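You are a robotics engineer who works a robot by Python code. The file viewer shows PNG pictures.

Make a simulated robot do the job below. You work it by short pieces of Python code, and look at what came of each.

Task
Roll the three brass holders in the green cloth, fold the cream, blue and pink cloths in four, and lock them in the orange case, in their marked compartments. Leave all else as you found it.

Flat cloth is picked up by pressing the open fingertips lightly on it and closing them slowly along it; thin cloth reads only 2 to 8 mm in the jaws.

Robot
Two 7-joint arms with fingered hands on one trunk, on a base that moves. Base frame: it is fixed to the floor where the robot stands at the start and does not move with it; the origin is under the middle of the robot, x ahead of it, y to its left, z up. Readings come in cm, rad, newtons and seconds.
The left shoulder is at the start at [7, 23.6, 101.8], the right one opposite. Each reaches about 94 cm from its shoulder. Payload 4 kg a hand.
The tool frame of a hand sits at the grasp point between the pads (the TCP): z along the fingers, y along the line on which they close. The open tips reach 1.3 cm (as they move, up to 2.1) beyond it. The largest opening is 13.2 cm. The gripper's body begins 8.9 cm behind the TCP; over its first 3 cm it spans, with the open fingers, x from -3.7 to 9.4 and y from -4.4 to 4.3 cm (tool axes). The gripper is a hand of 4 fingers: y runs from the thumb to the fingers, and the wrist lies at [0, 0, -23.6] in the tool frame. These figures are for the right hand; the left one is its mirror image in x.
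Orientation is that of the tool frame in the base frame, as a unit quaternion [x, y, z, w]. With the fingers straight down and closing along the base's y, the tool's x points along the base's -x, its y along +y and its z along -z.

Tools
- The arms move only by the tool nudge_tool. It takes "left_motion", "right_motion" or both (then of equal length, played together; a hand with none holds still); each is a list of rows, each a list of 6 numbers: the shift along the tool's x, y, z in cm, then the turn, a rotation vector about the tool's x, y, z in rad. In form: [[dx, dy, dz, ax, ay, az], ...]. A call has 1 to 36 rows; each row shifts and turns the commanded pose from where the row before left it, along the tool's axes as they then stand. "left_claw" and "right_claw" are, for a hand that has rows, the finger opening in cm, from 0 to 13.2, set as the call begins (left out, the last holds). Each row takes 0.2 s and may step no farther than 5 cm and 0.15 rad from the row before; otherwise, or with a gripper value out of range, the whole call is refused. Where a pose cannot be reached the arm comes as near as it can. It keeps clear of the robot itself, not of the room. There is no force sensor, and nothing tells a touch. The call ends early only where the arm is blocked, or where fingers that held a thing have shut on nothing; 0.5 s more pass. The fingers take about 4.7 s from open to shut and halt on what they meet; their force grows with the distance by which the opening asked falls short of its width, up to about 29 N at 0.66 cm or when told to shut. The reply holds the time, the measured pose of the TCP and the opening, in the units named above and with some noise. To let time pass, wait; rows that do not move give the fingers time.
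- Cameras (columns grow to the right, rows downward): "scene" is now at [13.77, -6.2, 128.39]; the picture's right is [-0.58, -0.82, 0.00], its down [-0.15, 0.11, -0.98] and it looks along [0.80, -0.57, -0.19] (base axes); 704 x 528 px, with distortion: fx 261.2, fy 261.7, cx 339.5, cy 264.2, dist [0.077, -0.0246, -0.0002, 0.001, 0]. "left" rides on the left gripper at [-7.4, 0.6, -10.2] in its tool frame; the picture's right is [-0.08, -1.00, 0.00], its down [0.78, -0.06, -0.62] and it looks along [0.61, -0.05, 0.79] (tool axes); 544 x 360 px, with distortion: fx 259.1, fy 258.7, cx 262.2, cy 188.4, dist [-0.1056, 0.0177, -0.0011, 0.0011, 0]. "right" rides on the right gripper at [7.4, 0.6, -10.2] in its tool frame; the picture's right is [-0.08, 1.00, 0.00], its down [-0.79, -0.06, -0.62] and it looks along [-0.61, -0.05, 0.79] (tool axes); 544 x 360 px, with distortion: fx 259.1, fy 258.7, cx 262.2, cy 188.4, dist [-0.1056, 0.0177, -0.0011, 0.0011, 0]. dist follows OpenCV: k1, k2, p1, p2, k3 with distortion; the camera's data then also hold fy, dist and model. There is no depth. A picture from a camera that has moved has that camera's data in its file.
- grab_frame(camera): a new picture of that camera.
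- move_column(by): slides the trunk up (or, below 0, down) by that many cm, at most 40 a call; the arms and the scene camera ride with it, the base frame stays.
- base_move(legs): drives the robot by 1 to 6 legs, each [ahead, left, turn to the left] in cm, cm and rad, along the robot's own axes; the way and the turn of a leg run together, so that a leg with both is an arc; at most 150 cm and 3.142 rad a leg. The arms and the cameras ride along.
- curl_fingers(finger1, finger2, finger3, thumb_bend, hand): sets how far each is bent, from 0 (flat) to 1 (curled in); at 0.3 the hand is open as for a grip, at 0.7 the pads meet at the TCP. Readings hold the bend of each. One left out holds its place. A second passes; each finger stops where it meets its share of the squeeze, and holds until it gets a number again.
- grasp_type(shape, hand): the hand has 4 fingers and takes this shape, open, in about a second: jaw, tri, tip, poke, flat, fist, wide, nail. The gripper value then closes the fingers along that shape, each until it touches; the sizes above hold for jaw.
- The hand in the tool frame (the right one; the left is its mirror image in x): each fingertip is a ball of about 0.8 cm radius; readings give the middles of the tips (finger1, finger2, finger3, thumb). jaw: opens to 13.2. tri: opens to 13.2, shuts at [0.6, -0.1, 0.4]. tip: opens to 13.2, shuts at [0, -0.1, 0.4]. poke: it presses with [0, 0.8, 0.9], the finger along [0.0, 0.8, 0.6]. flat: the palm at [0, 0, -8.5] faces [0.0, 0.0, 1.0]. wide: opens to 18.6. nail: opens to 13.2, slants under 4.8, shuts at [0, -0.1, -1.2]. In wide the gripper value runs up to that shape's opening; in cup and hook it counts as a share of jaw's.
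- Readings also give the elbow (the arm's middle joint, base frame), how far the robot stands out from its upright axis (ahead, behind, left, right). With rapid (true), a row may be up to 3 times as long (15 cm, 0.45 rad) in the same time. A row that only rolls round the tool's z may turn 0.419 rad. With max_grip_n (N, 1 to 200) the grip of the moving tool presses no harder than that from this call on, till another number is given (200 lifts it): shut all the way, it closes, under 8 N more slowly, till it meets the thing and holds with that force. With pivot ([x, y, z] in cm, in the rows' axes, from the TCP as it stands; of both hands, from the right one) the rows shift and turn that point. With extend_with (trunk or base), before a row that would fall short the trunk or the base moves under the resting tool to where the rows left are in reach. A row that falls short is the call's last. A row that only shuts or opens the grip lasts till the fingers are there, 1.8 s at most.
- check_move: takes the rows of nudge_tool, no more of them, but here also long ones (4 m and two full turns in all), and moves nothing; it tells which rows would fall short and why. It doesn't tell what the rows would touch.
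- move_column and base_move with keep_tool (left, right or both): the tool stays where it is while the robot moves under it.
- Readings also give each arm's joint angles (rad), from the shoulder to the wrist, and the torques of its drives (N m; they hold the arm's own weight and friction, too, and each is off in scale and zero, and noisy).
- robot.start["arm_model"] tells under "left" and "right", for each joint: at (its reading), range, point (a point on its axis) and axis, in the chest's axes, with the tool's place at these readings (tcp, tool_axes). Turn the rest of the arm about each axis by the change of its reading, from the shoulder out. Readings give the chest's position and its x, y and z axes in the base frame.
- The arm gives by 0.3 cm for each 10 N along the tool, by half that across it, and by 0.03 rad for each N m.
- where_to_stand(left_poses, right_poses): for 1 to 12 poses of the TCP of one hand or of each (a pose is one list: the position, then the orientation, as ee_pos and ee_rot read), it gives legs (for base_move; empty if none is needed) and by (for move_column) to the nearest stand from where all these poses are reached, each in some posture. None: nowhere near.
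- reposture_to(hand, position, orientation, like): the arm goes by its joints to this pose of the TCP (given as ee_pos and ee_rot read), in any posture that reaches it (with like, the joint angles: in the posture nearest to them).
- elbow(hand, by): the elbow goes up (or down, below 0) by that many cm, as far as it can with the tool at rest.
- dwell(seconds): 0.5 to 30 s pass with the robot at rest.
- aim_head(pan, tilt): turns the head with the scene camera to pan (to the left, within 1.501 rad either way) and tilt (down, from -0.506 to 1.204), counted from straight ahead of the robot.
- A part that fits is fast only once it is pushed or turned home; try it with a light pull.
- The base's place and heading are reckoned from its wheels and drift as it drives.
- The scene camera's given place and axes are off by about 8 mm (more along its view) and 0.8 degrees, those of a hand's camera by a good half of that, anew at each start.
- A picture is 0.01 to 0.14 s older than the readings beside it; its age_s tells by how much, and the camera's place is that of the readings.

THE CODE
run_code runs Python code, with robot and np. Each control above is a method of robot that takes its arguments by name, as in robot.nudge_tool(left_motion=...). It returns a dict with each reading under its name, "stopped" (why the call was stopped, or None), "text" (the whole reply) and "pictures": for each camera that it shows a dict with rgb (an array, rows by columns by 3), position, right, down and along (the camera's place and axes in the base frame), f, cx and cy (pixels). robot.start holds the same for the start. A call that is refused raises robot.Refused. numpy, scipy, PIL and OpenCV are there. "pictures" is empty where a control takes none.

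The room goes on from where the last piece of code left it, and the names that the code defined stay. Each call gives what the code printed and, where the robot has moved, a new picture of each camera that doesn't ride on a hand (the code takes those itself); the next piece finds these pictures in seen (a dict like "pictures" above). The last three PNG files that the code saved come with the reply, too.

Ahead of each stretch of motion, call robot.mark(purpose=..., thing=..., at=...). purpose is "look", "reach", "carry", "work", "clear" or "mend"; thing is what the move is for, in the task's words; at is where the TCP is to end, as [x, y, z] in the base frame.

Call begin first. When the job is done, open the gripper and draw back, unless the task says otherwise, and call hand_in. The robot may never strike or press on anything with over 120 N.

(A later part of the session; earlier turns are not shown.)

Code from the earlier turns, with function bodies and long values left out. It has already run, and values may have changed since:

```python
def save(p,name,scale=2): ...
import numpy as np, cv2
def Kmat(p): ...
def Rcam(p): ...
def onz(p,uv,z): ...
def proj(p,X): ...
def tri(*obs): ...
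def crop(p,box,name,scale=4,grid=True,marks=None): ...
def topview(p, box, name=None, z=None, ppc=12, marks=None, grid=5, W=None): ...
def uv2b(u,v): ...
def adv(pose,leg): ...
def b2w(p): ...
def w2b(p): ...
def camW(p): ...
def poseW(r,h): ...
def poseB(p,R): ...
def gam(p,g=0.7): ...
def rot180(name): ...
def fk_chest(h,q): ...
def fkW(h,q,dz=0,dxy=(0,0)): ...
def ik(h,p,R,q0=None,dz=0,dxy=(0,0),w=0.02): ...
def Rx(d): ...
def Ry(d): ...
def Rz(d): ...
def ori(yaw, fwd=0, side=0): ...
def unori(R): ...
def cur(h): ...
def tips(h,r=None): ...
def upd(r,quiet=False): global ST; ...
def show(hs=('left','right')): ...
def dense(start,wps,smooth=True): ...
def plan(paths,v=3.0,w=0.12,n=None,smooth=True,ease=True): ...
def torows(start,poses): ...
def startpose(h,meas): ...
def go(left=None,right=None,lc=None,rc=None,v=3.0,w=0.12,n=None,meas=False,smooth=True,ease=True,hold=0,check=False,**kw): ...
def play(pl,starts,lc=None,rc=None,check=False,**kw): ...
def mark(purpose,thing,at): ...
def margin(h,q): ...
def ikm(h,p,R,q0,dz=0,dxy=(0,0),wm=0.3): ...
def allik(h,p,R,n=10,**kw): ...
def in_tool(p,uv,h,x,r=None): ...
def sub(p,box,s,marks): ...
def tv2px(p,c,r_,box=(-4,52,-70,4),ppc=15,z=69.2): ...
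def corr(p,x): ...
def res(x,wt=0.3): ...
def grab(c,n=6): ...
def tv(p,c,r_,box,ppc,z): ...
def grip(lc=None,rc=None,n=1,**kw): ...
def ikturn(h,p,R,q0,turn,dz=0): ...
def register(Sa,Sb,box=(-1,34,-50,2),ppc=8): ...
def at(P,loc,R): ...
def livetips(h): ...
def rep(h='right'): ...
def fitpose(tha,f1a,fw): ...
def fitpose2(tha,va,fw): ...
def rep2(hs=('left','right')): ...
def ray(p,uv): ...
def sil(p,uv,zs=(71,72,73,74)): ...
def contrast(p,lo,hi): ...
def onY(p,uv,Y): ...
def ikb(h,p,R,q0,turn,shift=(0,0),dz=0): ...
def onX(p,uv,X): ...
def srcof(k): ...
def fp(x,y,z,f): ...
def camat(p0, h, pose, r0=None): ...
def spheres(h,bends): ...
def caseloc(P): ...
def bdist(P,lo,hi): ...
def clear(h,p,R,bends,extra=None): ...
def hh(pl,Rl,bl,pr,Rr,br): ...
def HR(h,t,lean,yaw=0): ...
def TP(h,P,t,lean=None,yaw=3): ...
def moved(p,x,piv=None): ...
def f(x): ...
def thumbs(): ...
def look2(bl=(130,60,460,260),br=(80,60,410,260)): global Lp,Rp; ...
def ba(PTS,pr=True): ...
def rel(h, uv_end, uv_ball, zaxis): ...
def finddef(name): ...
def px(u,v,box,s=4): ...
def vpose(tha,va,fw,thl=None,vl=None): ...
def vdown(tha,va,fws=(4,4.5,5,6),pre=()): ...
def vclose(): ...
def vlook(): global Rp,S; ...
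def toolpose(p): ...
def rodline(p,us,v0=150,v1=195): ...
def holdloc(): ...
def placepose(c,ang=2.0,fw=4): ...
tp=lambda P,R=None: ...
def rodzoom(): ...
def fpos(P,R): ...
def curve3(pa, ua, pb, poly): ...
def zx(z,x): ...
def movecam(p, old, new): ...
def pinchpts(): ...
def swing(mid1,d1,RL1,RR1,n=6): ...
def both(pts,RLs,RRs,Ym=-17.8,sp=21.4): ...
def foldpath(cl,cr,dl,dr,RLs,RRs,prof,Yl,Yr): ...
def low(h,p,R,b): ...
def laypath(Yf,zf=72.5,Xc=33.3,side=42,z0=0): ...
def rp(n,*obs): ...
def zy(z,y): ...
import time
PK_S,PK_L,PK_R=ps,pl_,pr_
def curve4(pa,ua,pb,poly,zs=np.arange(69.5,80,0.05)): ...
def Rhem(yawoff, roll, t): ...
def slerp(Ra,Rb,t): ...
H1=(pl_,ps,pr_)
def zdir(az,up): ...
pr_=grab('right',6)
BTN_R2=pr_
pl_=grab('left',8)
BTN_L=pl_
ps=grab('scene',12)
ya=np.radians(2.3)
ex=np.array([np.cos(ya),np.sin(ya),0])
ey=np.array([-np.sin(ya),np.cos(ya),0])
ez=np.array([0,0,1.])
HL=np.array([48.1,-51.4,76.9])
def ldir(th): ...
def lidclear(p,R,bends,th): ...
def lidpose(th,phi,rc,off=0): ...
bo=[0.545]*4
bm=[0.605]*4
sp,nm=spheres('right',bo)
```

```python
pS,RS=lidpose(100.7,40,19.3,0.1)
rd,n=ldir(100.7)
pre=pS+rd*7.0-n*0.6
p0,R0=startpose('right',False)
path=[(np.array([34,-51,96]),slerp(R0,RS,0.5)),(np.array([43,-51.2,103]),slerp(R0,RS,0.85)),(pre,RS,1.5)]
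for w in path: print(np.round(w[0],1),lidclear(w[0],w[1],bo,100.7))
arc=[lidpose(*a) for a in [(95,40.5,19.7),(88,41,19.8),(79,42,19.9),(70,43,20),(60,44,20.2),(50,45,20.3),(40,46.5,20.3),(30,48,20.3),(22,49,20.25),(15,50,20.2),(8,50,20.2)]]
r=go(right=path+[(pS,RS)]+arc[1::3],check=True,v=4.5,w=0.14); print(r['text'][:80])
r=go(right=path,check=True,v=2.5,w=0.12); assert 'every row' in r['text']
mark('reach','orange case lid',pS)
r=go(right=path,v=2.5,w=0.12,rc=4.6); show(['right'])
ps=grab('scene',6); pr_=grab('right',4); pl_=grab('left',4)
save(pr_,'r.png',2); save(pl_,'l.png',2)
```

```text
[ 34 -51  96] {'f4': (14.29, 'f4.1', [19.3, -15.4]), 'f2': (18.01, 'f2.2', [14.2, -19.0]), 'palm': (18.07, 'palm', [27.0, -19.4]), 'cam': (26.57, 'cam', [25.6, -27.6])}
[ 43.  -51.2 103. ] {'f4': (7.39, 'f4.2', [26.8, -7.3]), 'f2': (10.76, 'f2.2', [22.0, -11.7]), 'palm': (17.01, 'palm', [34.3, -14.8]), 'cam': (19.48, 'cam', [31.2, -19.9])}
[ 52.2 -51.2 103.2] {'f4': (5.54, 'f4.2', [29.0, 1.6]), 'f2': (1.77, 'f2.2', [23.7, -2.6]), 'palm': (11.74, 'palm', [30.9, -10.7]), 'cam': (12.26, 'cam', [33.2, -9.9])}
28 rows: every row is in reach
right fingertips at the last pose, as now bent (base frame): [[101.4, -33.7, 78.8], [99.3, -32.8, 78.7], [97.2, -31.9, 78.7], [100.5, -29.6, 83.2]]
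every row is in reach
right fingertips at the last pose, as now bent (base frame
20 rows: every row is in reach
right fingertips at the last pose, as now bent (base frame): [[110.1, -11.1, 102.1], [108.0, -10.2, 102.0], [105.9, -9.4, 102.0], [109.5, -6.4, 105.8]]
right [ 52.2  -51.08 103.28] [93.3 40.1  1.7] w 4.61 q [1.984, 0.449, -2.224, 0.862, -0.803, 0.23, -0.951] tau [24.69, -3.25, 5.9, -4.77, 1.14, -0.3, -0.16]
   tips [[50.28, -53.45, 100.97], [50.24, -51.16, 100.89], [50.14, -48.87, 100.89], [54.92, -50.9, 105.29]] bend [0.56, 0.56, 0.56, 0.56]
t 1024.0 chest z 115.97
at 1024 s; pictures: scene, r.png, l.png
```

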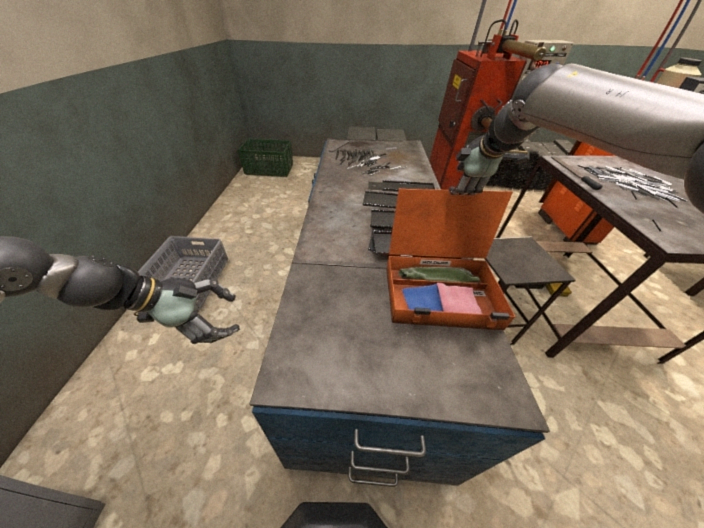

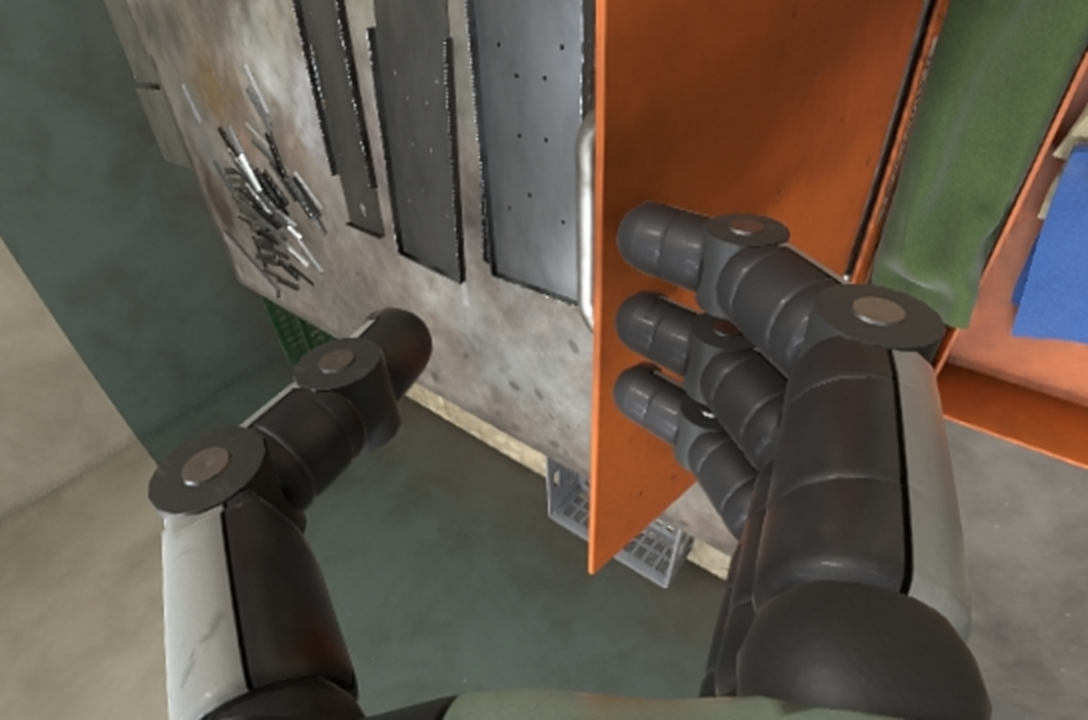

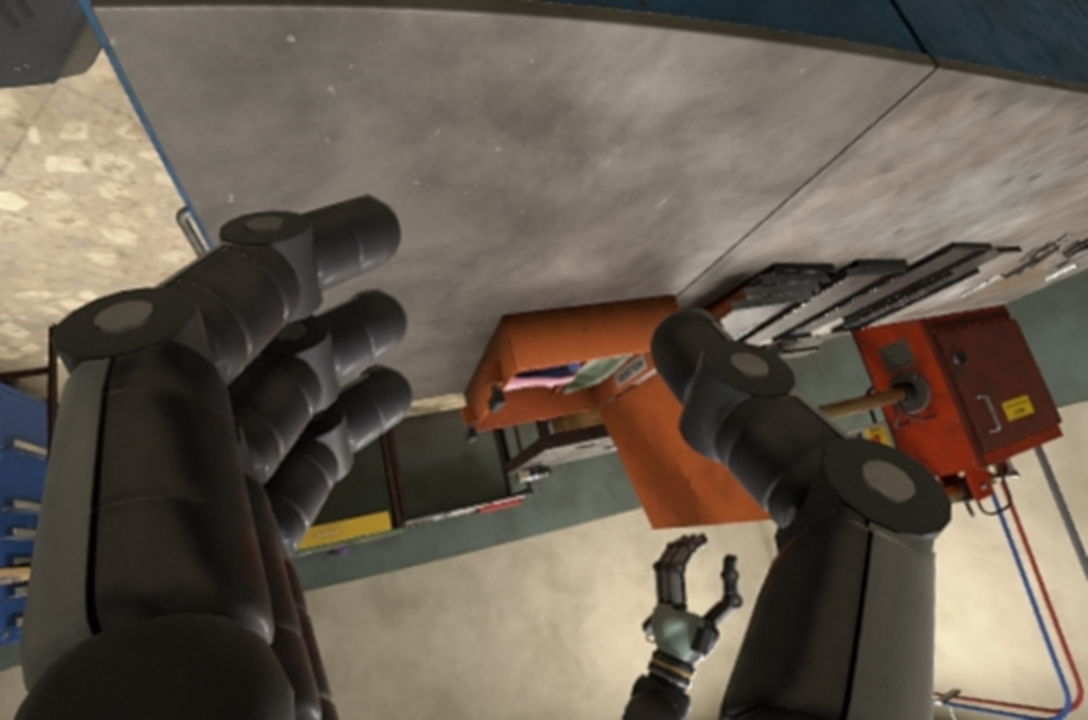

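```python
LID_R1=pr_
crop(gam(pr_,0.8),(270,40,320,180),'r.png',7)
rd,n=ldir(100.7)
def onplane(p,uv,P0,nn):
    a=onz(p,uv,90.); o=onz(p,uv,100.); d=a-o; t=((P0-o)@nn)/(d@nn); return o+t*d
for uv in [(301,5),(299,140),(296.5,286)]:
    P=onplane(pr_,uv,HL,n); print(np.round(P,2),round((P-HL)@rd,2))
for off in (2,2.5,3,3.5):
    out=[]
    for uv in [(297,58),(292.5,75),(292.5,110),(293,148),(297,162)]:
        P=onplane(pr_,uv,HL+n*off,n); out.append((round((P-HL)@rd,1),round((P-HL)@ey,1)))
    print(off,np.round(out,1).tolist())
```

```text
[ 52.67 -57.79  99.69] 23.19
[ 52.41 -51.17  99.73] 23.24
[ 51.76 -35.63  99.58] 23.08
2 [[21.4, -3.8], [21.8, -2.9], [21.8, -0.8], [21.7, 2.0], [21.3, 3.3]]
2.5 [[20.9, -3.7], [21.3, -2.8], [21.3, -0.5], [21.2, 2.4], [20.8, 3.8]]
3 [[20.4, -3.5], [20.8, -2.6], [20.8, -0.2], [20.7, 2.8], [20.3, 4.2]]
3.5 [[19.9, -3.4], [20.3, -2.4], [20.3, 0.0], [20.2, 3.2], [19.8, 4.7]]
at 1024 s; pictures: r.png
```

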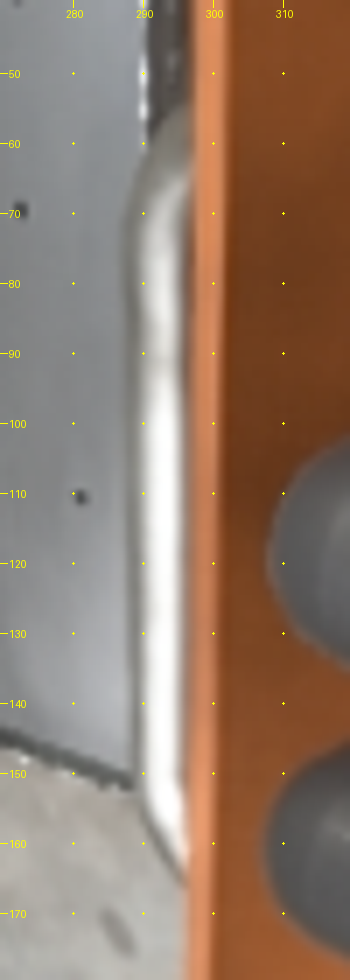

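```python
LL=23.1
def lidclear2(p,R,bends,th,off=2.9,rb=20.8):
    sp,nm=spheres('right',bends); P=p+sp[:,:3]@R.T-HL; rd,n=ldir(th)
    Q=np.stack([P@rd,P@ey,P@n],1); d=bdist(Q,np.array([0,-16,-0.15]),np.array([LL,16,0.15]))-sp[:,3]
    db=np.hypot(Q[:,0]-rb,Q[:,2]-off)-0.35-sp[:,3]
    out={}
    for key,dd in (('f4',d),('f4',db),('f2',d),('palm',d)):
        idx=[i for i,x in enumerate(nm) if x.startswith(key)]; i=idx[int(np.argmin(dd[idx]))]; out[key+('b' if dd is db else '')]=(round(float(dd[i]),2),nm[i],np.round(Q[i,[0,2]],1).tolist())
    return out
bw=[0.47,0.47,0.47,0.47]
sp,nm=spheres('right',bw); FT=[s for s,x in zip(sp,nm) if x=='f2.2'][-1][:3]; print(FT)
def lidposeF(th,phi,rf,gap=0):
    rd,n=ldir(th); R=Rz(2.3)@ori(90,phi,0)
    return HL+rd*rf-n*(0.95+gap)-R@FT,R
sched=[(100.7,38,13.4,0.45),(95,39,13.9,0.2),(88,40,14.5,0.0),(79,42,15.3,0),(70,44,16.3,0),(60,46,17.5,0),(50,48,18.7,0),(40,50,19.8,0),(30,52,20.7,0),(22,53,21.3,0),(15,53,21.7,0),(9,52,22,0),(5.5,51,22.1,0)]
for th,phi,rf,g in sched:
    p,R=lidposeF(th,phi,rf,g); print(th,np.round(p,1),lidclear2(p,R,bw,th), clear('right',p,R,bw)['front'] if th<20 else '')
```

```text
[0.   4.63 0.5 ]
Traceback (most recent call last):
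  File "code396", line 17, in <module>
    p,R=lidposeF(th,phi,rf,g); print(th,np.round(p,1),lidclear2(p,R,bw,th), clear('right',p,R,bw)['front'] if th<20 else '')
                                                      ~~~~~~~~~^^^^^^^^^^^
  File "code396", line 3, in lidclear2
    sp,nm=spheres('right',bends); P=p+sp[:,:3]@R.T-HL; rd,n=ldir(th)
          ~~~~~~~^^^^^^^^^^^^^^^
  File "code147", line 10, in spheres
    J=[np.array([2.7,-8.9])]+[np.array([np.interp(b,FB,A[:,0]),np.interp(b,FB,A[:,1])]) for A in (FP,FD,FT)]
                                                       ~^^^^^
IndexError: too many indices for array: array is 1-dimensional, but 2 were indexed
at 1024 s; pictures: none, as the robot has not moved
```

```python
FTIP=FT.copy()
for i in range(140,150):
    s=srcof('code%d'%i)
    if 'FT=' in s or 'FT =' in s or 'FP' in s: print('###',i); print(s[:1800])
```

```text
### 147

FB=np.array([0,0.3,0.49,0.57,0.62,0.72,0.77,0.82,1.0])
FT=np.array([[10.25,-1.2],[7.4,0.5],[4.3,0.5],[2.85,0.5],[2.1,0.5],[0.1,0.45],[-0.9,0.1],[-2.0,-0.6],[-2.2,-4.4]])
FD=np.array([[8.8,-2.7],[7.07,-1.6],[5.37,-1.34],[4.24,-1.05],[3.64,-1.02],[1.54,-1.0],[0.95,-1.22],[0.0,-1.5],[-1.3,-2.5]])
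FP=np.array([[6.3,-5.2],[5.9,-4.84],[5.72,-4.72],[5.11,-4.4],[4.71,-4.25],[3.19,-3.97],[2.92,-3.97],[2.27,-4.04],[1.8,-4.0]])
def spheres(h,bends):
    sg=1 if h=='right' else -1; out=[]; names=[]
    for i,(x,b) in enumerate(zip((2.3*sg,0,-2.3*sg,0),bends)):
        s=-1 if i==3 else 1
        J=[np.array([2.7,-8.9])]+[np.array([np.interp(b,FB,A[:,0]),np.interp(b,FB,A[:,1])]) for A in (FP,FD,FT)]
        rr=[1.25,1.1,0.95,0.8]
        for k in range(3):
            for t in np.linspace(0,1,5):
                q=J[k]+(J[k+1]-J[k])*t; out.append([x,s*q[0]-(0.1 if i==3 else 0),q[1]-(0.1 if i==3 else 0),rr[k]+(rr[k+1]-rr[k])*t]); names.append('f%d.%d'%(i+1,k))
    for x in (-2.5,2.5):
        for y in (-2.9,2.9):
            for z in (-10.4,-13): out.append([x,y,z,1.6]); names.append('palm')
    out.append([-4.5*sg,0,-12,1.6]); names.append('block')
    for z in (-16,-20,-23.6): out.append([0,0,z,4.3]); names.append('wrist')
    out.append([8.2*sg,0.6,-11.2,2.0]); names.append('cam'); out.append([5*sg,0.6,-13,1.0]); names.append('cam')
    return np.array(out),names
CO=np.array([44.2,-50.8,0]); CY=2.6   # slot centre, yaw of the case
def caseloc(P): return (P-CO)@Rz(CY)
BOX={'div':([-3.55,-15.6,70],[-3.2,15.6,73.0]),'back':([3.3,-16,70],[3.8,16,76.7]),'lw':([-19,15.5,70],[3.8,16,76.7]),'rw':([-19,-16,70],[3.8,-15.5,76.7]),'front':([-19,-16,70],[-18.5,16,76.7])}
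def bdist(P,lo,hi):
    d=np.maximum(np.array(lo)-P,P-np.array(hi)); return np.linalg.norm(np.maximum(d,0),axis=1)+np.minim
at 1024 s; pictures: none, as the robot has not moved
```

```python
FT=np.array([[10.25,-1.2],[7.4,0.5],[4.3,0.5],[2.85,0.5],[2.1,0.5],[0.1,0.45],[-0.9,0.1],[-2.0,-0.6],[-2.2,-4.4]])
def lidposeF(th,phi,rf,gap=0):
    rd,n=ldir(th); R=Rz(2.3)@ori(90,phi,0)
    return HL+rd*rf-n*(0.95+gap)-R@FTIP,R
for th,phi,rf,g in sched:
    p,R=lidposeF(th,phi,rf,g); print(th,np.round(p,1),lidclear2(p,R,bw,th), clear('right',p,R,bw)['front'] if th<20 else '')
```

```text
100.7 [ 52.5 -51.2  93.6] {'f4': (0.66, 'f4.0', [24.9, 0.2]), 'f4b': (0.32, 'f4.2', [21.5, 4.3]), 'f2': (0.45, 'f2.2', [13.4, -1.4]), 'palm': (3.87, 'palm', [26.2, -4.6])} 
95 [ 51.4 -51.3  94.1] {'f4': (1.17, 'f4.0', [25.4, 0.1]), 'f4b': (1.16, 'f4.2', [21.5, 5.2]), 'f2': (0.2, 'f2.2', [13.9, -1.1]), 'palm': (3.39, 'palm', [27.0, -3.3])} 
88 [ 49.9 -51.3  94.7] {'f4': (1.9, 'f4.0', [26.2, 0.3]), 'f4b': (2.06, 'f4.2', [21.9, 6.0]), 'f2': (-0.0, 'f2.2', [14.5, -0.9]), 'palm': (3.29, 'palm', [27.7, -1.7])} 
79 [ 47.4 -51.4  95.2] {'f4': (2.77, 'f4.0', [26.8, 1.7]), 'f4b': (2.83, 'f4.2', [21.2, 6.9]), 'f2': (-0.0, 'f2.2', [15.3, -0.9]), 'palm': (3.82, 'palm', [28.5, -0.1])} 
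70 [ 44.6 -51.5  95.5] {'f4': (3.96, 'f4.0', [27.4, 3.1]), 'f4b': (3.49, 'f4.2', [20.7, 7.6]), 'f2': (-0.0, 'f2.2', [16.3, -0.9]), 'palm': (3.72, 'palm', [27.0, -3.8])} 
60 [ 41.4 -51.7  95.3] {'f4': (5.29, 'f4.0', [28.7, 3.6]), 'f4b': (4.0, 'f4.2', [20.2, 8.0]), 'f2': (-0.0, 'f2.2', [17.5, -0.9]), 'palm': (4.17, 'palm', [28.5, -2.3])} 
50 [ 38.1 -51.8  94.4] {'f4': (6.54, 'f4.0', [28.2, 6.0]), 'f4b': (4.29, 'f4.2', [20.1, 8.3]), 'f2': (0.0, 'f2.2', [18.7, -1.0]), 'palm': (5.06, 'palm', [29.7, -0.8])} 
40 [ 34.9 -51.9  92.8] {'f4': (7.45, 'f4.2', [19.9, 8.4]), 'f4b': (4.43, 'f4.2', [19.9, 8.4]), 'f2': (-0.0, 'f2.2', [19.8, -0.9]), 'palm': (6.03, 'palm', [30.7, 0.8])} 
30 [ 32.2 -52.   90.4] {'f4': (7.38, 'f4.2', [19.5, 8.3]), 'f4b': (4.43, 'f4.2', [19.5, 8.3]), 'f2': (0.0, 'f2.2', [20.7, -1.0]), 'palm': (6.83, 'palm', [31.3, 2.3])} 
22 [ 30.4 -52.1  88. ] {'f4': (7.16, 'f4.2', [19.0, 8.1]), 'f4b': (4.37, 'f4.2', [19.0, 8.1]), 'f2': (-0.0, 'f2.2', [21.3, -0.9]), 'palm': (7.35, 'palm', [31.4, 3.5])} 
15 [ 29.3 -52.2  85.6] {'f4': (6.81, 'f4.2', [18.3, 7.8]), 'f4b': (4.32, 'f4.2', [18.3, 7.8]), 'f2': (-0.0, 'f2.2', [21.7, -0.9]), 'palm': (7.67, 'palm', [31.2, 4.7])} (4.2, 'f3.2')
9 [ 28.7 -52.2  83.4] {'f4': (6.33, 'f4.2', [17.6, 7.3]), 'f4b': (4.3, 'f4.2', [17.6, 7.3]), 'f2': (-0.12, 'f2.2', [23.0, -0.9]), 'palm': (7.89, 'palm', [30.7, 5.8])} (2.0, 'f1.2')
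5.5 [ 28.5 -52.2  82. ] {'f4': (5.95, 'f4.2', [17.0, 6.9]), 'f4b': (4.36, 'f4.2', [17.0, 6.9]), 'f2': (-0.2, 'f2.2', [23.1, -0.8]), 'palm': (7.96, 'palm', [30.2, 6.5])} (0.6, 'f1.2')
at 1024 s; pictures: none, as the robot has not moved
```

```python
bw=[0.445]*4
sp,nm=spheres('right',bw); FTIP=[s for s,x in zip(sp,nm) if x=='f2.2'][-1][:3]; print(FTIP)
w1=lidposeF(100.7,39,21.5,1.1); w2=lidposeF(100.7,38,16.2,0.5); w3=lidposeF(100.7,38,13.0,0.45)
for w in (w1,w2,w3): print(np.round(w[0],1),lidclear2(*w,bw,100.7))
path=[w1+(0.45,),w2+(1.2,)]
r=go(right=path+[w3],check=True); assert 'every row' in r['text']
mark('reach','orange case lid',w3[0])
r=go(right=path,rc=8.5); show(['right'])
pr_=grab('right',4); pl_=grab('left',4)
save(pr_,'r.png',2); crop(gam(pl_,0.8),(310,220,410,310),'l.png',9)
```

```text
[0.   5.03 0.5 ]
[ 53.7 -51.2 102. ] {'f4': (6.76, 'f4.2', [29.3, 4.5]), 'f4b': (7.51, 'f4.2', [29.3, 4.5]), 'f2': (1.1, 'f2.2', [21.5, -2.1]), 'palm': (9.72, 'palm', [30.2, -9.0])}
[ 53.3 -51.2  96.6] {'f4': (3.65, 'f4.1', [26.8, 3.0]), 'f4b': (2.71, 'f4.2', [23.9, 5.2]), 'f2': (0.5, 'f2.2', [16.2, -1.4]), 'palm': (5.96, 'palm', [29.4, -4.4])}
[ 52.8 -51.2  93.4] {'f4': (0.62, 'f4.0', [24.8, 0.5]), 'f4b': (0.8, 'f4.2', [22.1, 4.5]), 'f2': (0.45, 'f2.2', [13.0, -1.4]), 'palm': (3.6, 'palm', [26.2, -4.4])}
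11 rows: every row is in reach
right fingertips at the last pose, as now bent (base frame): [[109.9, -11.9, 91.2], [107.8, -11.0, 91.1], [105.6, -10.2, 91.1], [109.5, -6.5, 95.3]]
right [ 53.37 -50.92  96.59] [93.4 37.8  1.6] w 8.22 q [1.848, 0.389, -2.232, 0.721, -0.747, 0.267, -0.969] tau [25.22, -0.88, 4.47, -4.21, 0.91, -0.31, -0.14]
   tips [[49.87, -53.44, 93.23], [49.85, -51.11, 93.12], [49.72, -48.81, 93.06], [57.71, -50.76, 99.41]] bend [0.45, 0.45, 0.45, 0.46]
t 1026.7 chest z 115.97
at 1027 s; pictures: scene, r.png, l.png
```

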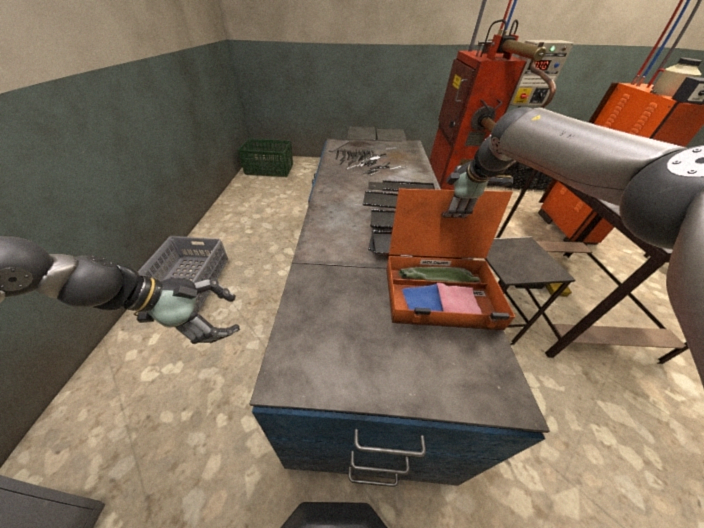

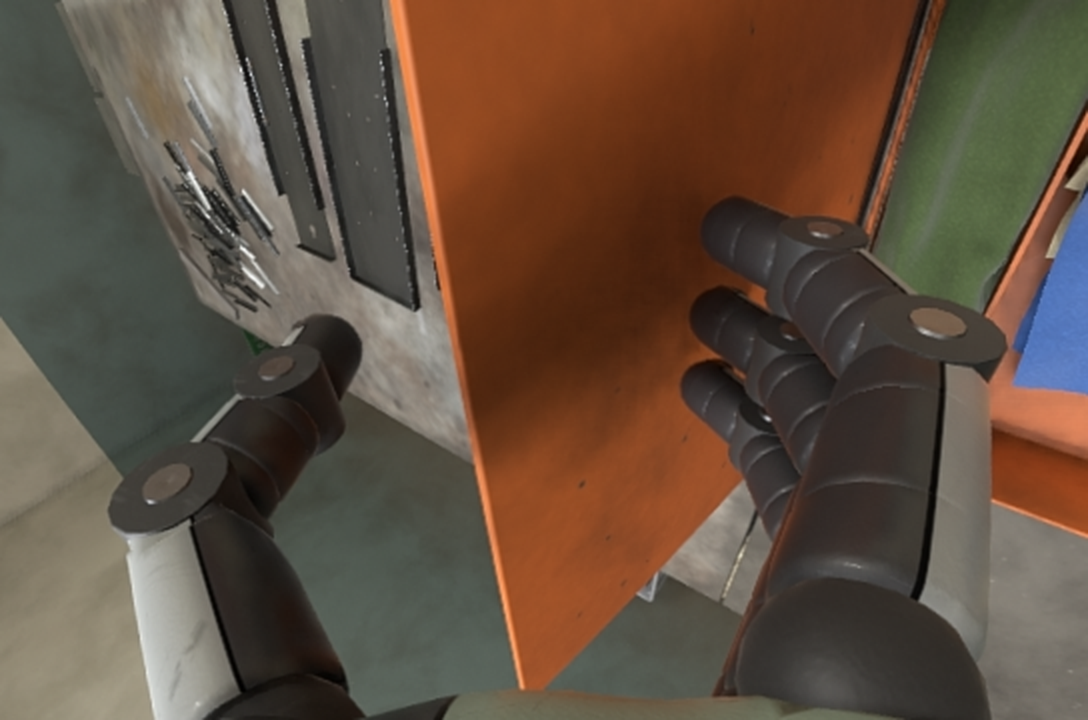

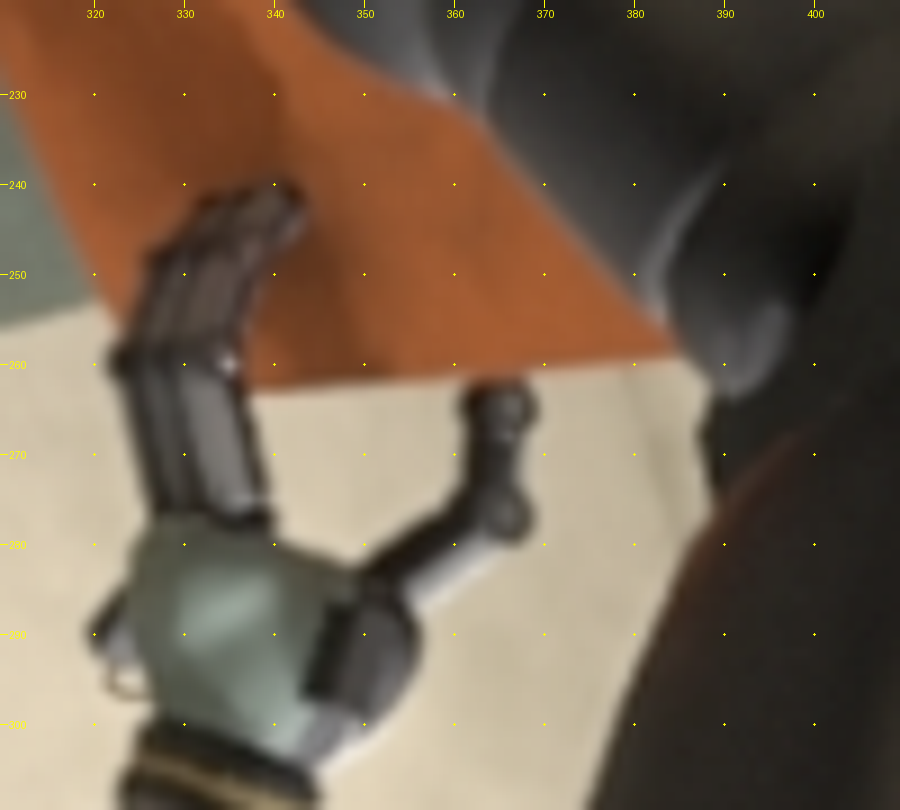

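```python
sched=[(96,38.5,13.2,0.3),(90,39.5,13.7,0.1),(83,41,14.5,0),(76,42.5,15.3,0),(68,44.5,16.4,0)]
arc=[lidposeF(*a) for a in sched]
for a,w in zip(sched,arc):
    # lid angle at which the thumb would meet the bar
    th=a[0]
    while lidclear2(*w,bw,th)['f4b'][0]>0 and th<101: th+=0.5
    print(a[0],th,lidclear2(*w,bw,th))
path=[w3+(0.9,)]+[w+(v,) for w,v in zip(arc,(0.6,0.7,0.8,1.0,1.0))]
r=go(right=path,check=True,smooth=False); assert 'every row' in r['text']
mark('work','orange case lid',path[-1][0])
r=go(right=path[:1]); r=go(right=path[1:],hold=2); show(['right'])
pr_=grab('right',4); pl_=grab('left',4); ps=grab('scene',4)
save(pr_,'r.png',2); save(pl_,'l.png',2)
```

```text
96 101.0 {'f4': (0.54, 'f4.1', [24.3, 1.3]), 'f4b': (-0.08, 'f4.2', [21.3, 3.9]), 'f2': (1.45, 'f2.2', [13.0, -2.4]), 'palm': (4.59, 'palm', [26.2, -5.5])}
90 97.5 {'f4': (0.75, 'f4.1', [24.5, 1.3]), 'f4b': (-0.09, 'f4.2', [21.4, 3.8]), 'f2': (1.88, 'f2.2', [13.4, -2.8]), 'palm': (4.75, 'palm', [26.7, -5.4])}
83 92.5 {'f4': (1.19, 'f4.1', [24.9, 1.5]), 'f4b': (0.0, 'f4.2', [21.2, 4.0]), 'f2': (2.38, 'f2.2', [14.1, -3.3]), 'palm': (5.01, 'palm', [27.5, -5.1])}
76 87.5 {'f4': (1.38, 'f4.1', [24.6, 2.0]), 'f4b': (-0.11, 'f4.2', [21.4, 3.7]), 'f2': (3.03, 'f2.2', [14.8, -4.0]), 'palm': (5.42, 'palm', [28.3, -4.9])}
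68 81.5 {'f4': (1.63, 'f4.1', [24.4, 2.4]), 'f4b': (-0.04, 'f4.2', [21.8, 3.4]), 'f2': (3.8, 'f2.2', [15.7, -4.8]), 'palm': (6.04, 'palm', [29.2, -4.7])}
16 rows: every row is in reach
right fingertips at the last pose, as now bent (base frame): [[106.4, -20.8, 91.9], [104.3, -19.9, 91.8], [102.1, -19.1, 91.8], [106.9, -13.2, 99.1]]
right [ 44.35 -51.33  95.71] [93.1 44.5  1.8] w 8.48 q [1.983, 0.766, -2.173, 1.459, -0.71, -0.197, -0.852] tau [20.96, -3.9, 9.1, -2.5, 1.0, -0.58, -0.06]
   tips [[41.25, -53.79, 91.96], [41.26, -51.46, 91.86], [41.15, -49.16, 91.79], [48.42, -51.2, 99.12]] bend [0.45, 0.45, 0.45, 0.44]
t 1031.8 chest z 115.97
at 1032 s; pictures: scene, r.png, l.png
```

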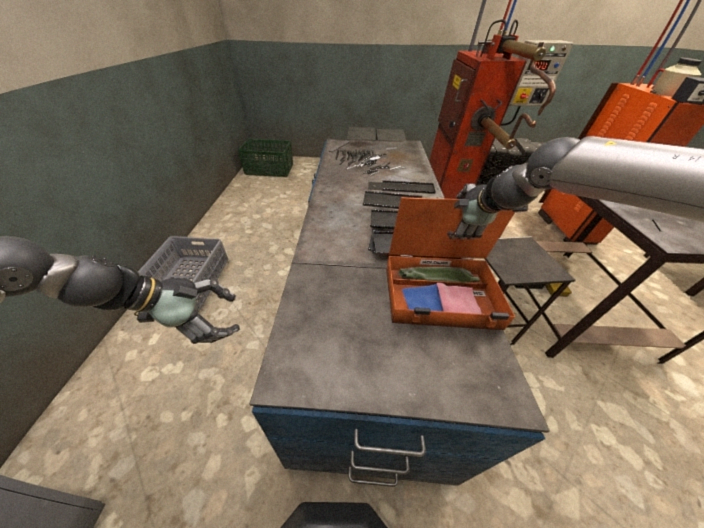

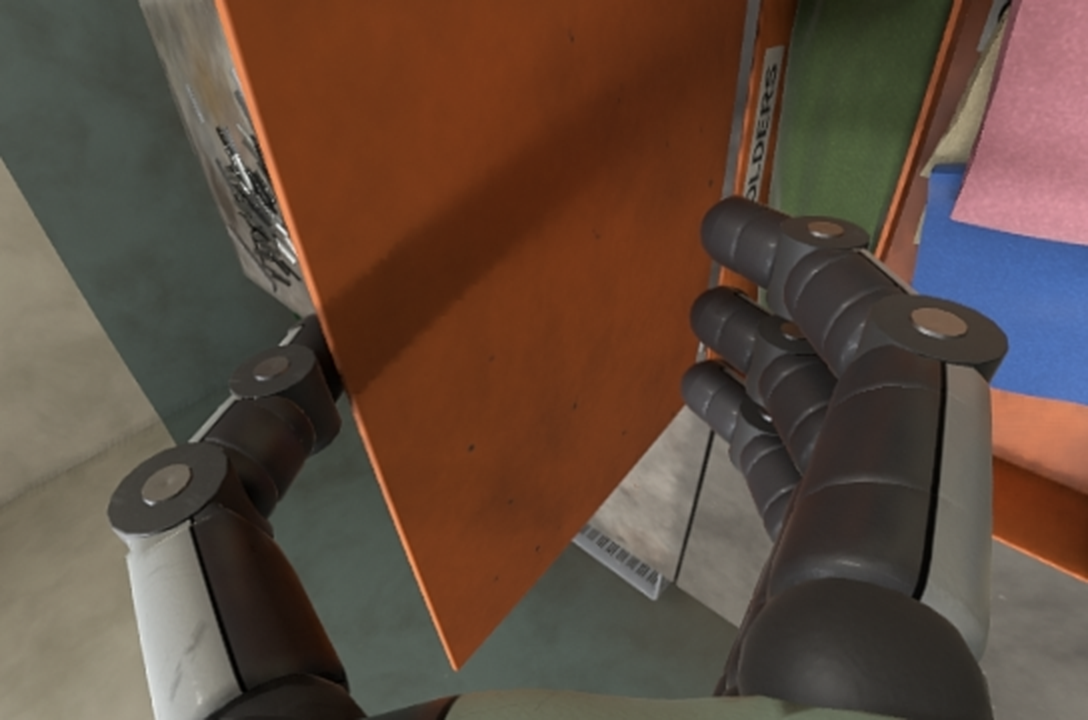

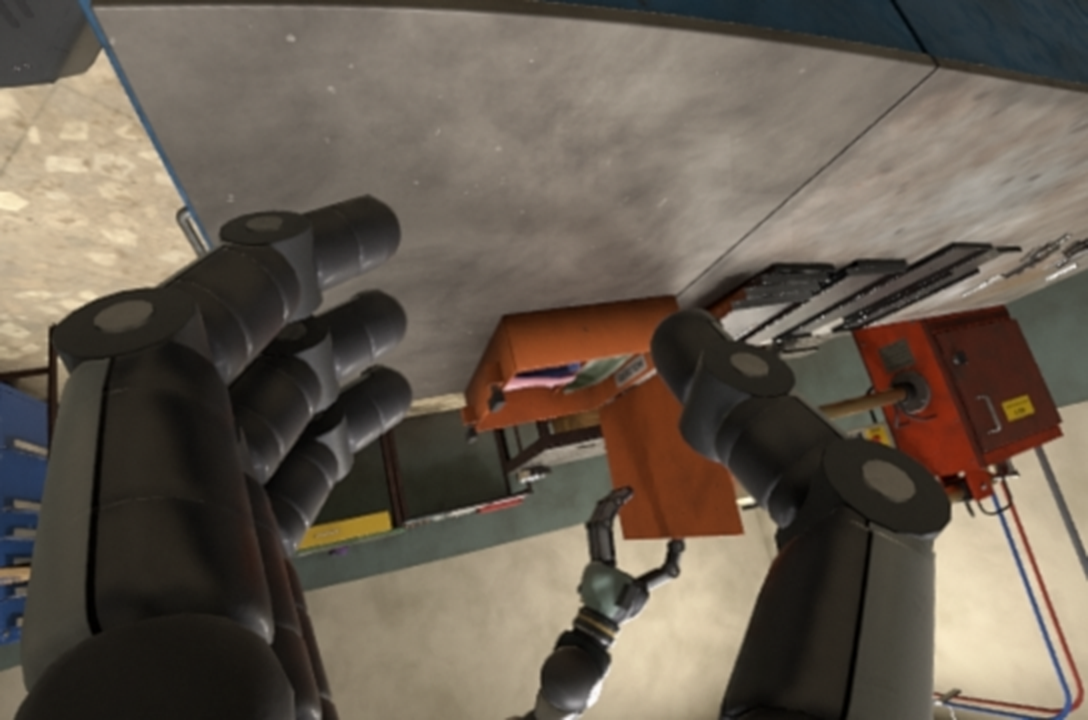

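```python
P,e=tri((pr_,(228.5,335)),(pl_,(371.5,267)),(ps,(400.5,197))); print(P,e)
def lidang(P): d=P-HL; return np.degrees(np.arctan2(d[2],-(d@ex))), np.hypot(d[2],d@ex)
print(lidang(P)); th=lidang(P)[0]
rd,n=ldir(th)
for t in tips('right'): t=np.array(t); print(round((t-HL)@rd,2),round((t-HL)@n,2))
print(tri((pr_,(228.5,335)),(pl_,(371.5,267))))
crop(gam(pl_,0.8),(290,225,390,315),'l.png',9); crop(ps,(440,180,520,250),'s.png',11)
```

```text
[ 45.83 -35.03  99.71] [2.9, 1.0, 0.2]
(np.float64(85.94851939661177), np.float64(22.86601454861274))
15.51 -5.86
15.4 -5.76
15.34 -5.79
22.14 1.9
(array([ 45.82, -35.12,  99.7 ]), [2.7, 1.0])
at 1032 s; pictures: l.png, s.png
```

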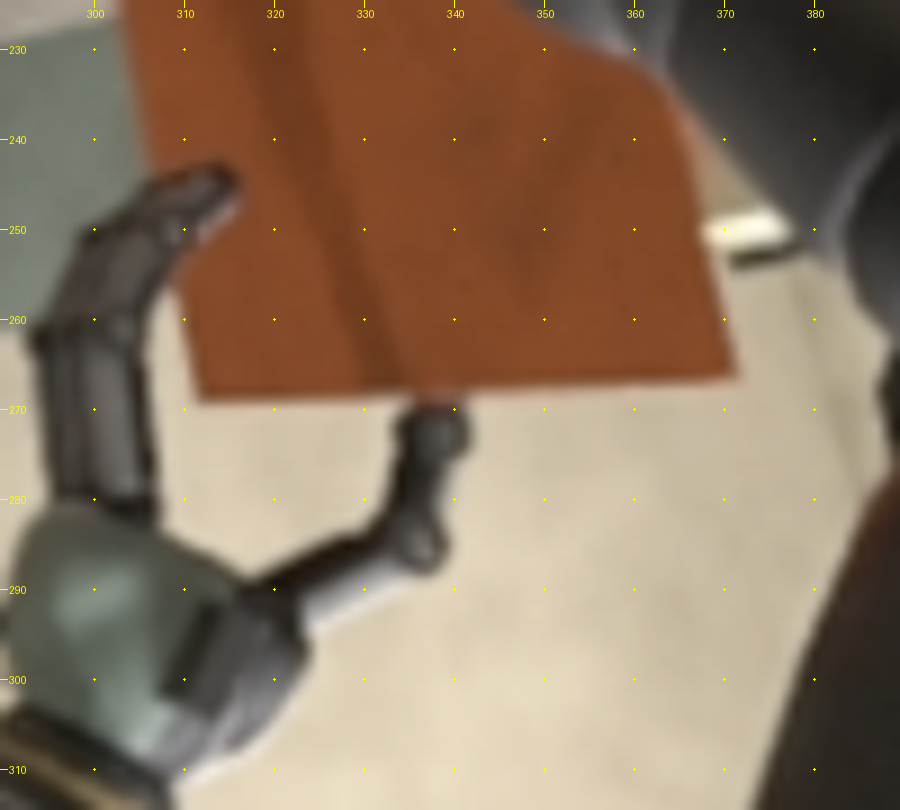

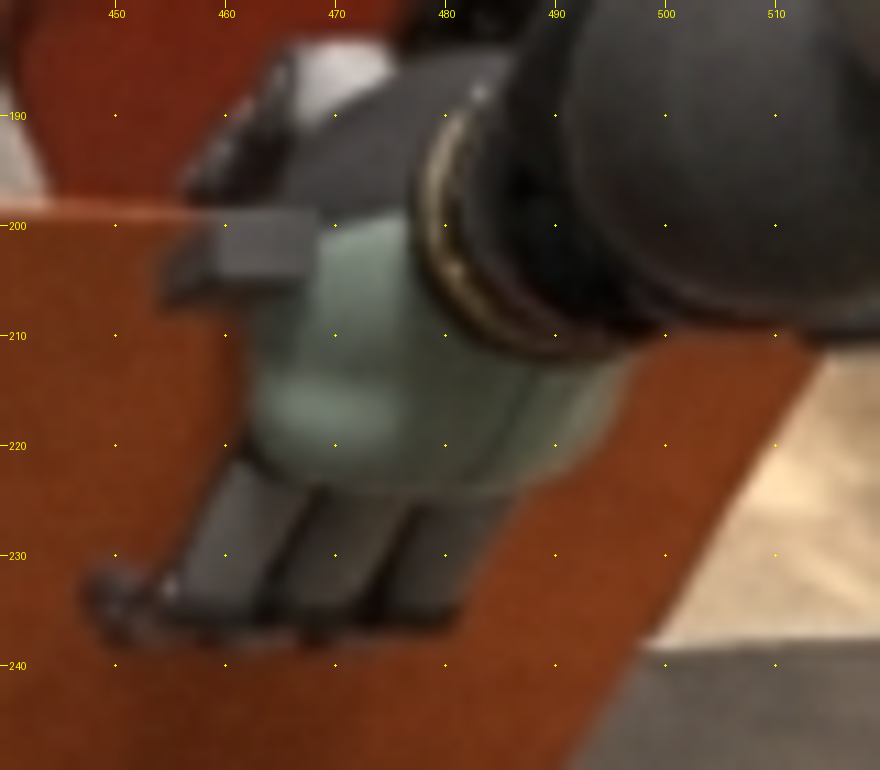

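```python
r=robot.curl_fingers(finger1=0.68,finger2=0.68,finger3=0.68,thumb_bend=0.445,hand='right'); upd(r)
bw=[0.68,0.68,0.68,0.445]
sp,nm=spheres('right',bw); FTIP=[s for s,x in zip(sp,nm) if x=='f2.2'][-1][:3]; TTIP=[s for s,x in zip(sp,nm) if x=='f4.2'][-1][:3]; print(FTIP,TTIP)
def lidposeT(th,phi,rt,off=1.0):
    rd,n=ldir(th); R=Rz(2.3)@ori(90,phi,0)
    return HL+rd*rt+n*off-R@TTIP,R
path=[lidposeT(82,44.5,22.0)+(0.6,),lidposeT(76,45,22.0)+(0.7,),lidposeT(70,46,22.0)+(0.7,)]
for w,th in zip(path,(82,76,70)): print(np.round(w[0],1),lidclear2(w[0],w[1],bw,th))
r=go(right=path,check=True); assert 'every row' in r['text']
mark('work','orange case lid',path[-1][0])
r=go(right=path,hold=2); show(['right'])
time.sleep(1)
pr_=grab('right',4); pl_=grab('left',4); ps=grab('scene',4)
save(pr_,'r.png',2); crop(gam(pl_,0.8),(260,190,390,315),'l.png',7)
```

```text
[0.   0.9  0.47] [ 0.   -5.13  0.4 ]
[ 42.1 -51.6  95.5] {'f4': (-0.33, 'f4.2', [23.5, 0.6]), 'f4b': (1.1, 'f4.2', [22.0, 1.0]), 'f2': (2.86, 'f2.2', [18.4, -3.8]), 'palm': (7.84, 'palm', [29.4, -7.2])}
[ 39.8 -51.7  95.1] {'f4': (-0.2, 'f4.2', [23.0, 0.8]), 'f4b': (1.1, 'f4.2', [22.0, 1.0]), 'f2': (3.19, 'f2.2', [18.8, -4.1]), 'palm': (7.84, 'palm', [30.1, -6.5])}
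[ 37.7 -51.8  94.5] {'f4': (-0.11, 'f4.2', [23.0, 0.9]), 'f4b': (1.1, 'f4.2', [22.0, 1.0]), 'f2': (3.44, 'f2.2', [19.3, -4.4]), 'palm': (7.86, 'palm', [30.7, -5.7])}
12 rows: every row is in reach
right fingertips at the last pose, as now bent (base frame): [[104.6, -25.4, 92.0], [102.5, -24.5, 92.1], [100.3, -23.7, 92.1], [104.4, -19.5, 98.1]]
right [ 37.73 -51.57  94.54] [93.4 45.9  2.1] w 5.44 q [2.026, 0.937, -2.176, 1.758, -0.731, -0.367, -0.817] tau [19.31, -4.42, 9.91, -2.15, 1.27, -0.77, -0.14]
   tips [[37.33, -53.92, 93.18], [37.22, -51.61, 93.31], [37.13, -49.32, 93.27], [41.71, -51.43, 98.05]] bend [0.67, 0.68, 0.68, 0.45]
t 1036.4 chest z 115.99
at 1036 s; pictures: scene, r.png, l.png
```

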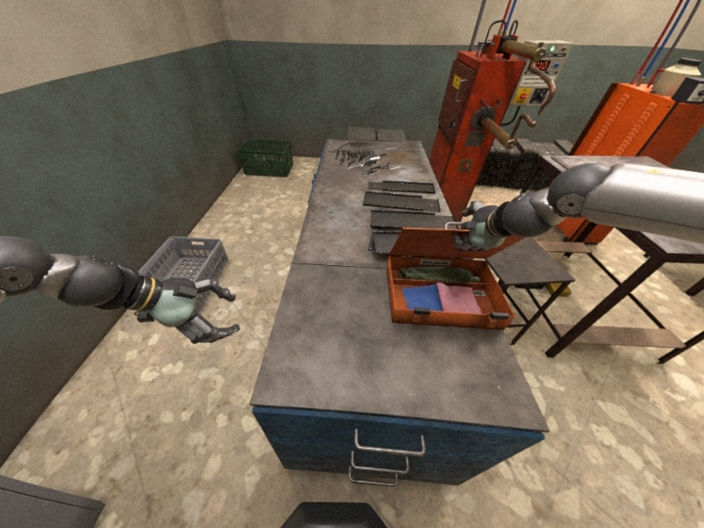

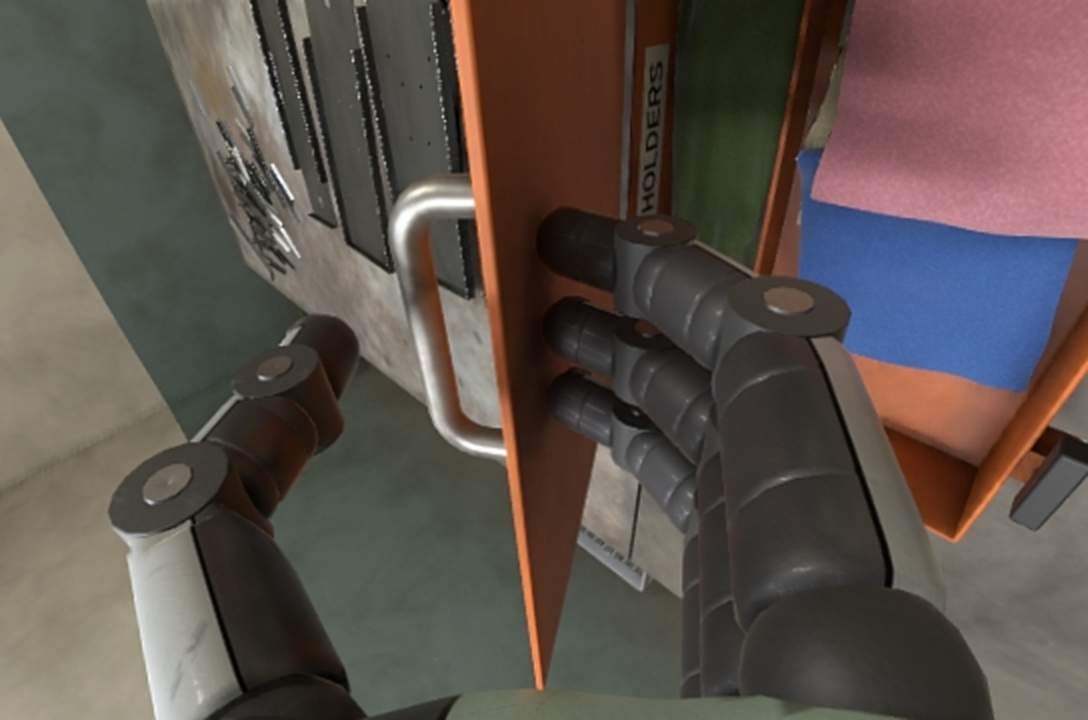

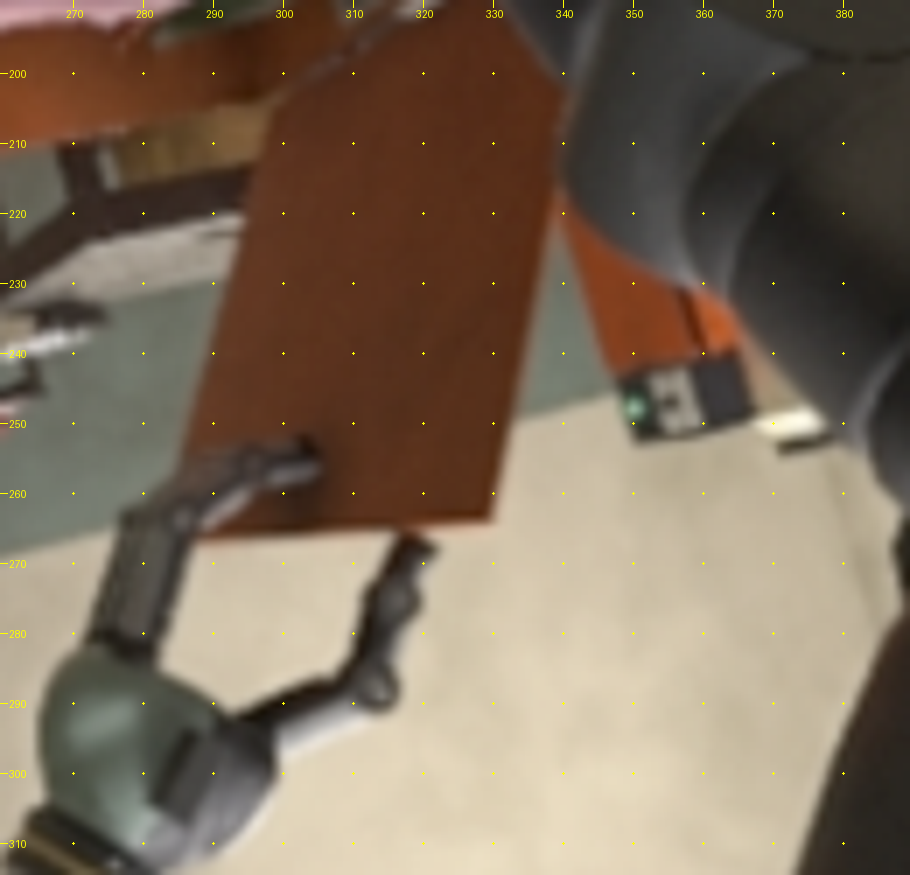

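```python
bw=[0.68,0.68,0.68,0.3]
P,e=tri((pr_,(270,343)),(pl_,(330,264))); print(P,e,lidang(P))
ft=np.array(tips('right')[1]); print(lidang(ft))
sched=[(52,46,20.1),(42,46,20.6),(32,46,21.1),(22,46,21.6),(14,46,22.0),(8.5,46,22.2),(5.8,46,22.3)]
arc=[lidposeF(*a) for a in sched]
for a,w in zip(sched,arc): print(a[0],np.round(w[0]+w[1]@FTIP,2),lidclear2(*w,bw,a[0]),clear('right',*w,bw)['front'])
path=[w+(v,) for w,v in zip(arc,(1.1,1.3,1.3,1.3,1.1,0.8,0.5))]
r=go(right=path,check=True); assert 'every row' in r['text']
r=robot.curl_fingers(finger1=0.68,finger2=0.68,finger3=0.68,thumb_bend=0.3,hand='right'); upd(r)
mark('work','orange case lid',path[-1][0])
r=go(right=path,hold=1); show(['right'])
pr_=grab('right',4); pl_=grab('left',4); ps=grab('scene',4)
save(pr_,'r.png',2); crop(gam(pl_,0.8),(205,140,345,250),'l.png',7)
```

```text
[ 36.04 -35.41  96.52] [2.7, 1.1] (np.float64(59.812804076534505), np.float64(22.696864482501184))
(np.float64(56.454014236345024), np.float64(19.687349478913266))
52 [ 34.99 -51.93  92.15] {'f4': (4.7, 'f4.0', [27.3, 4.2]), 'f4b': (3.21, 'f4.2', [22.4, 7.0]), 'f2': (0.0, 'f2.2', [20.1, -1.0]), 'palm': (6.77, 'palm', [31.4, 1.3])} (15.9, 'f1.1')
42 [ 32.17 -52.04  89.98] {'f4': (5.27, 'f4.0', [26.8, 5.4]), 'f4b': (3.24, 'f4.2', [21.4, 7.3]), 'f2': (-0.0, 'f2.2', [20.6, -0.9]), 'palm': (7.17, 'palm', [31.5, -2.6])} (13.0, 'f1.1')
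32 [ 29.72 -52.14  87.28] {'f4': (5.76, 'f4.0', [26.1, 6.4]), 'f4b': (3.21, 'f4.2', [21.0, 7.4]), 'f2': (-0.0, 'f2.2', [21.1, -0.9]), 'palm': (7.46, 'palm', [32.1, -0.6])} (9.8, 'f1.1')
22 [ 27.73 -52.22  84.11] {'f4': (5.91, 'f4.2', [18.5, 6.9]), 'f4b': (3.12, 'f4.2', [20.1, 7.2]), 'f2': (-0.0, 'f2.2', [21.6, -0.9]), 'palm': (7.79, 'palm', [32.4, 1.3])} (6.4, 'f1.1')
14 [ 26.54 -52.27  81.3 ] {'f4': (5.41, 'f4.2', [17.9, 6.4]), 'f4b': (3.02, 'f4.2', [19.3, 6.9]), 'f2': (-0.0, 'f2.2', [22.0, -0.9]), 'palm': (8.07, 'palm', [32.4, 2.8])} (3.7, 'f1.2')
8.5 [ 26.02 -52.29  79.24] {'f4': (4.98, 'f4.2', [17.4, 5.9]), 'f4b': (2.93, 'f4.1', [20.1, 7.1]), 'f2': (0.0, 'f2.2', [22.2, -1.0]), 'palm': (8.19, 'palm', [32.2, 3.7])} (1.7, 'f1.2')
5.8 [ 25.84 -52.29  78.21] {'f4': (4.74, 'f4.2', [17.2, 5.7]), 'f4b': (2.88, 'f4.1', [19.8, 7.0]), 'f2': (0.0, 'f2.2', [22.3, -1.0]), 'palm': (8.25, 'palm', [32.1, 4.2])} (0.7, 'f1.2')
20 rows: every row is in reach
right fingertips at the last pose, as now bent (base frame): [[100.8, -35.2, 77.9], [98.7, -34.4, 78.0], [96.6, -33.5, 78.0], [100.3, -30.2, 82.8]]
right [ 26.23 -52.21  79.24] [93.2 45.8  1.9] w 7.94 q [1.637, 1.161, -2.155, 2.028, -0.391, -0.731, -1.061] tau [16.88, -1.84, 10.67, 1.76, 1.74, -0.52, -0.15]
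   tips [[25.87, -54.55, 78.0], [25.79, -52.16, 77.99], [25.69, -49.92, 77.86], [31.92, -52.0, 84.82]] bend [0.67, 0.67, 0.67, 0.3]
t 1042.4 chest z 115.96
at 1042 s; pictures: scene, r.png, l.png
```

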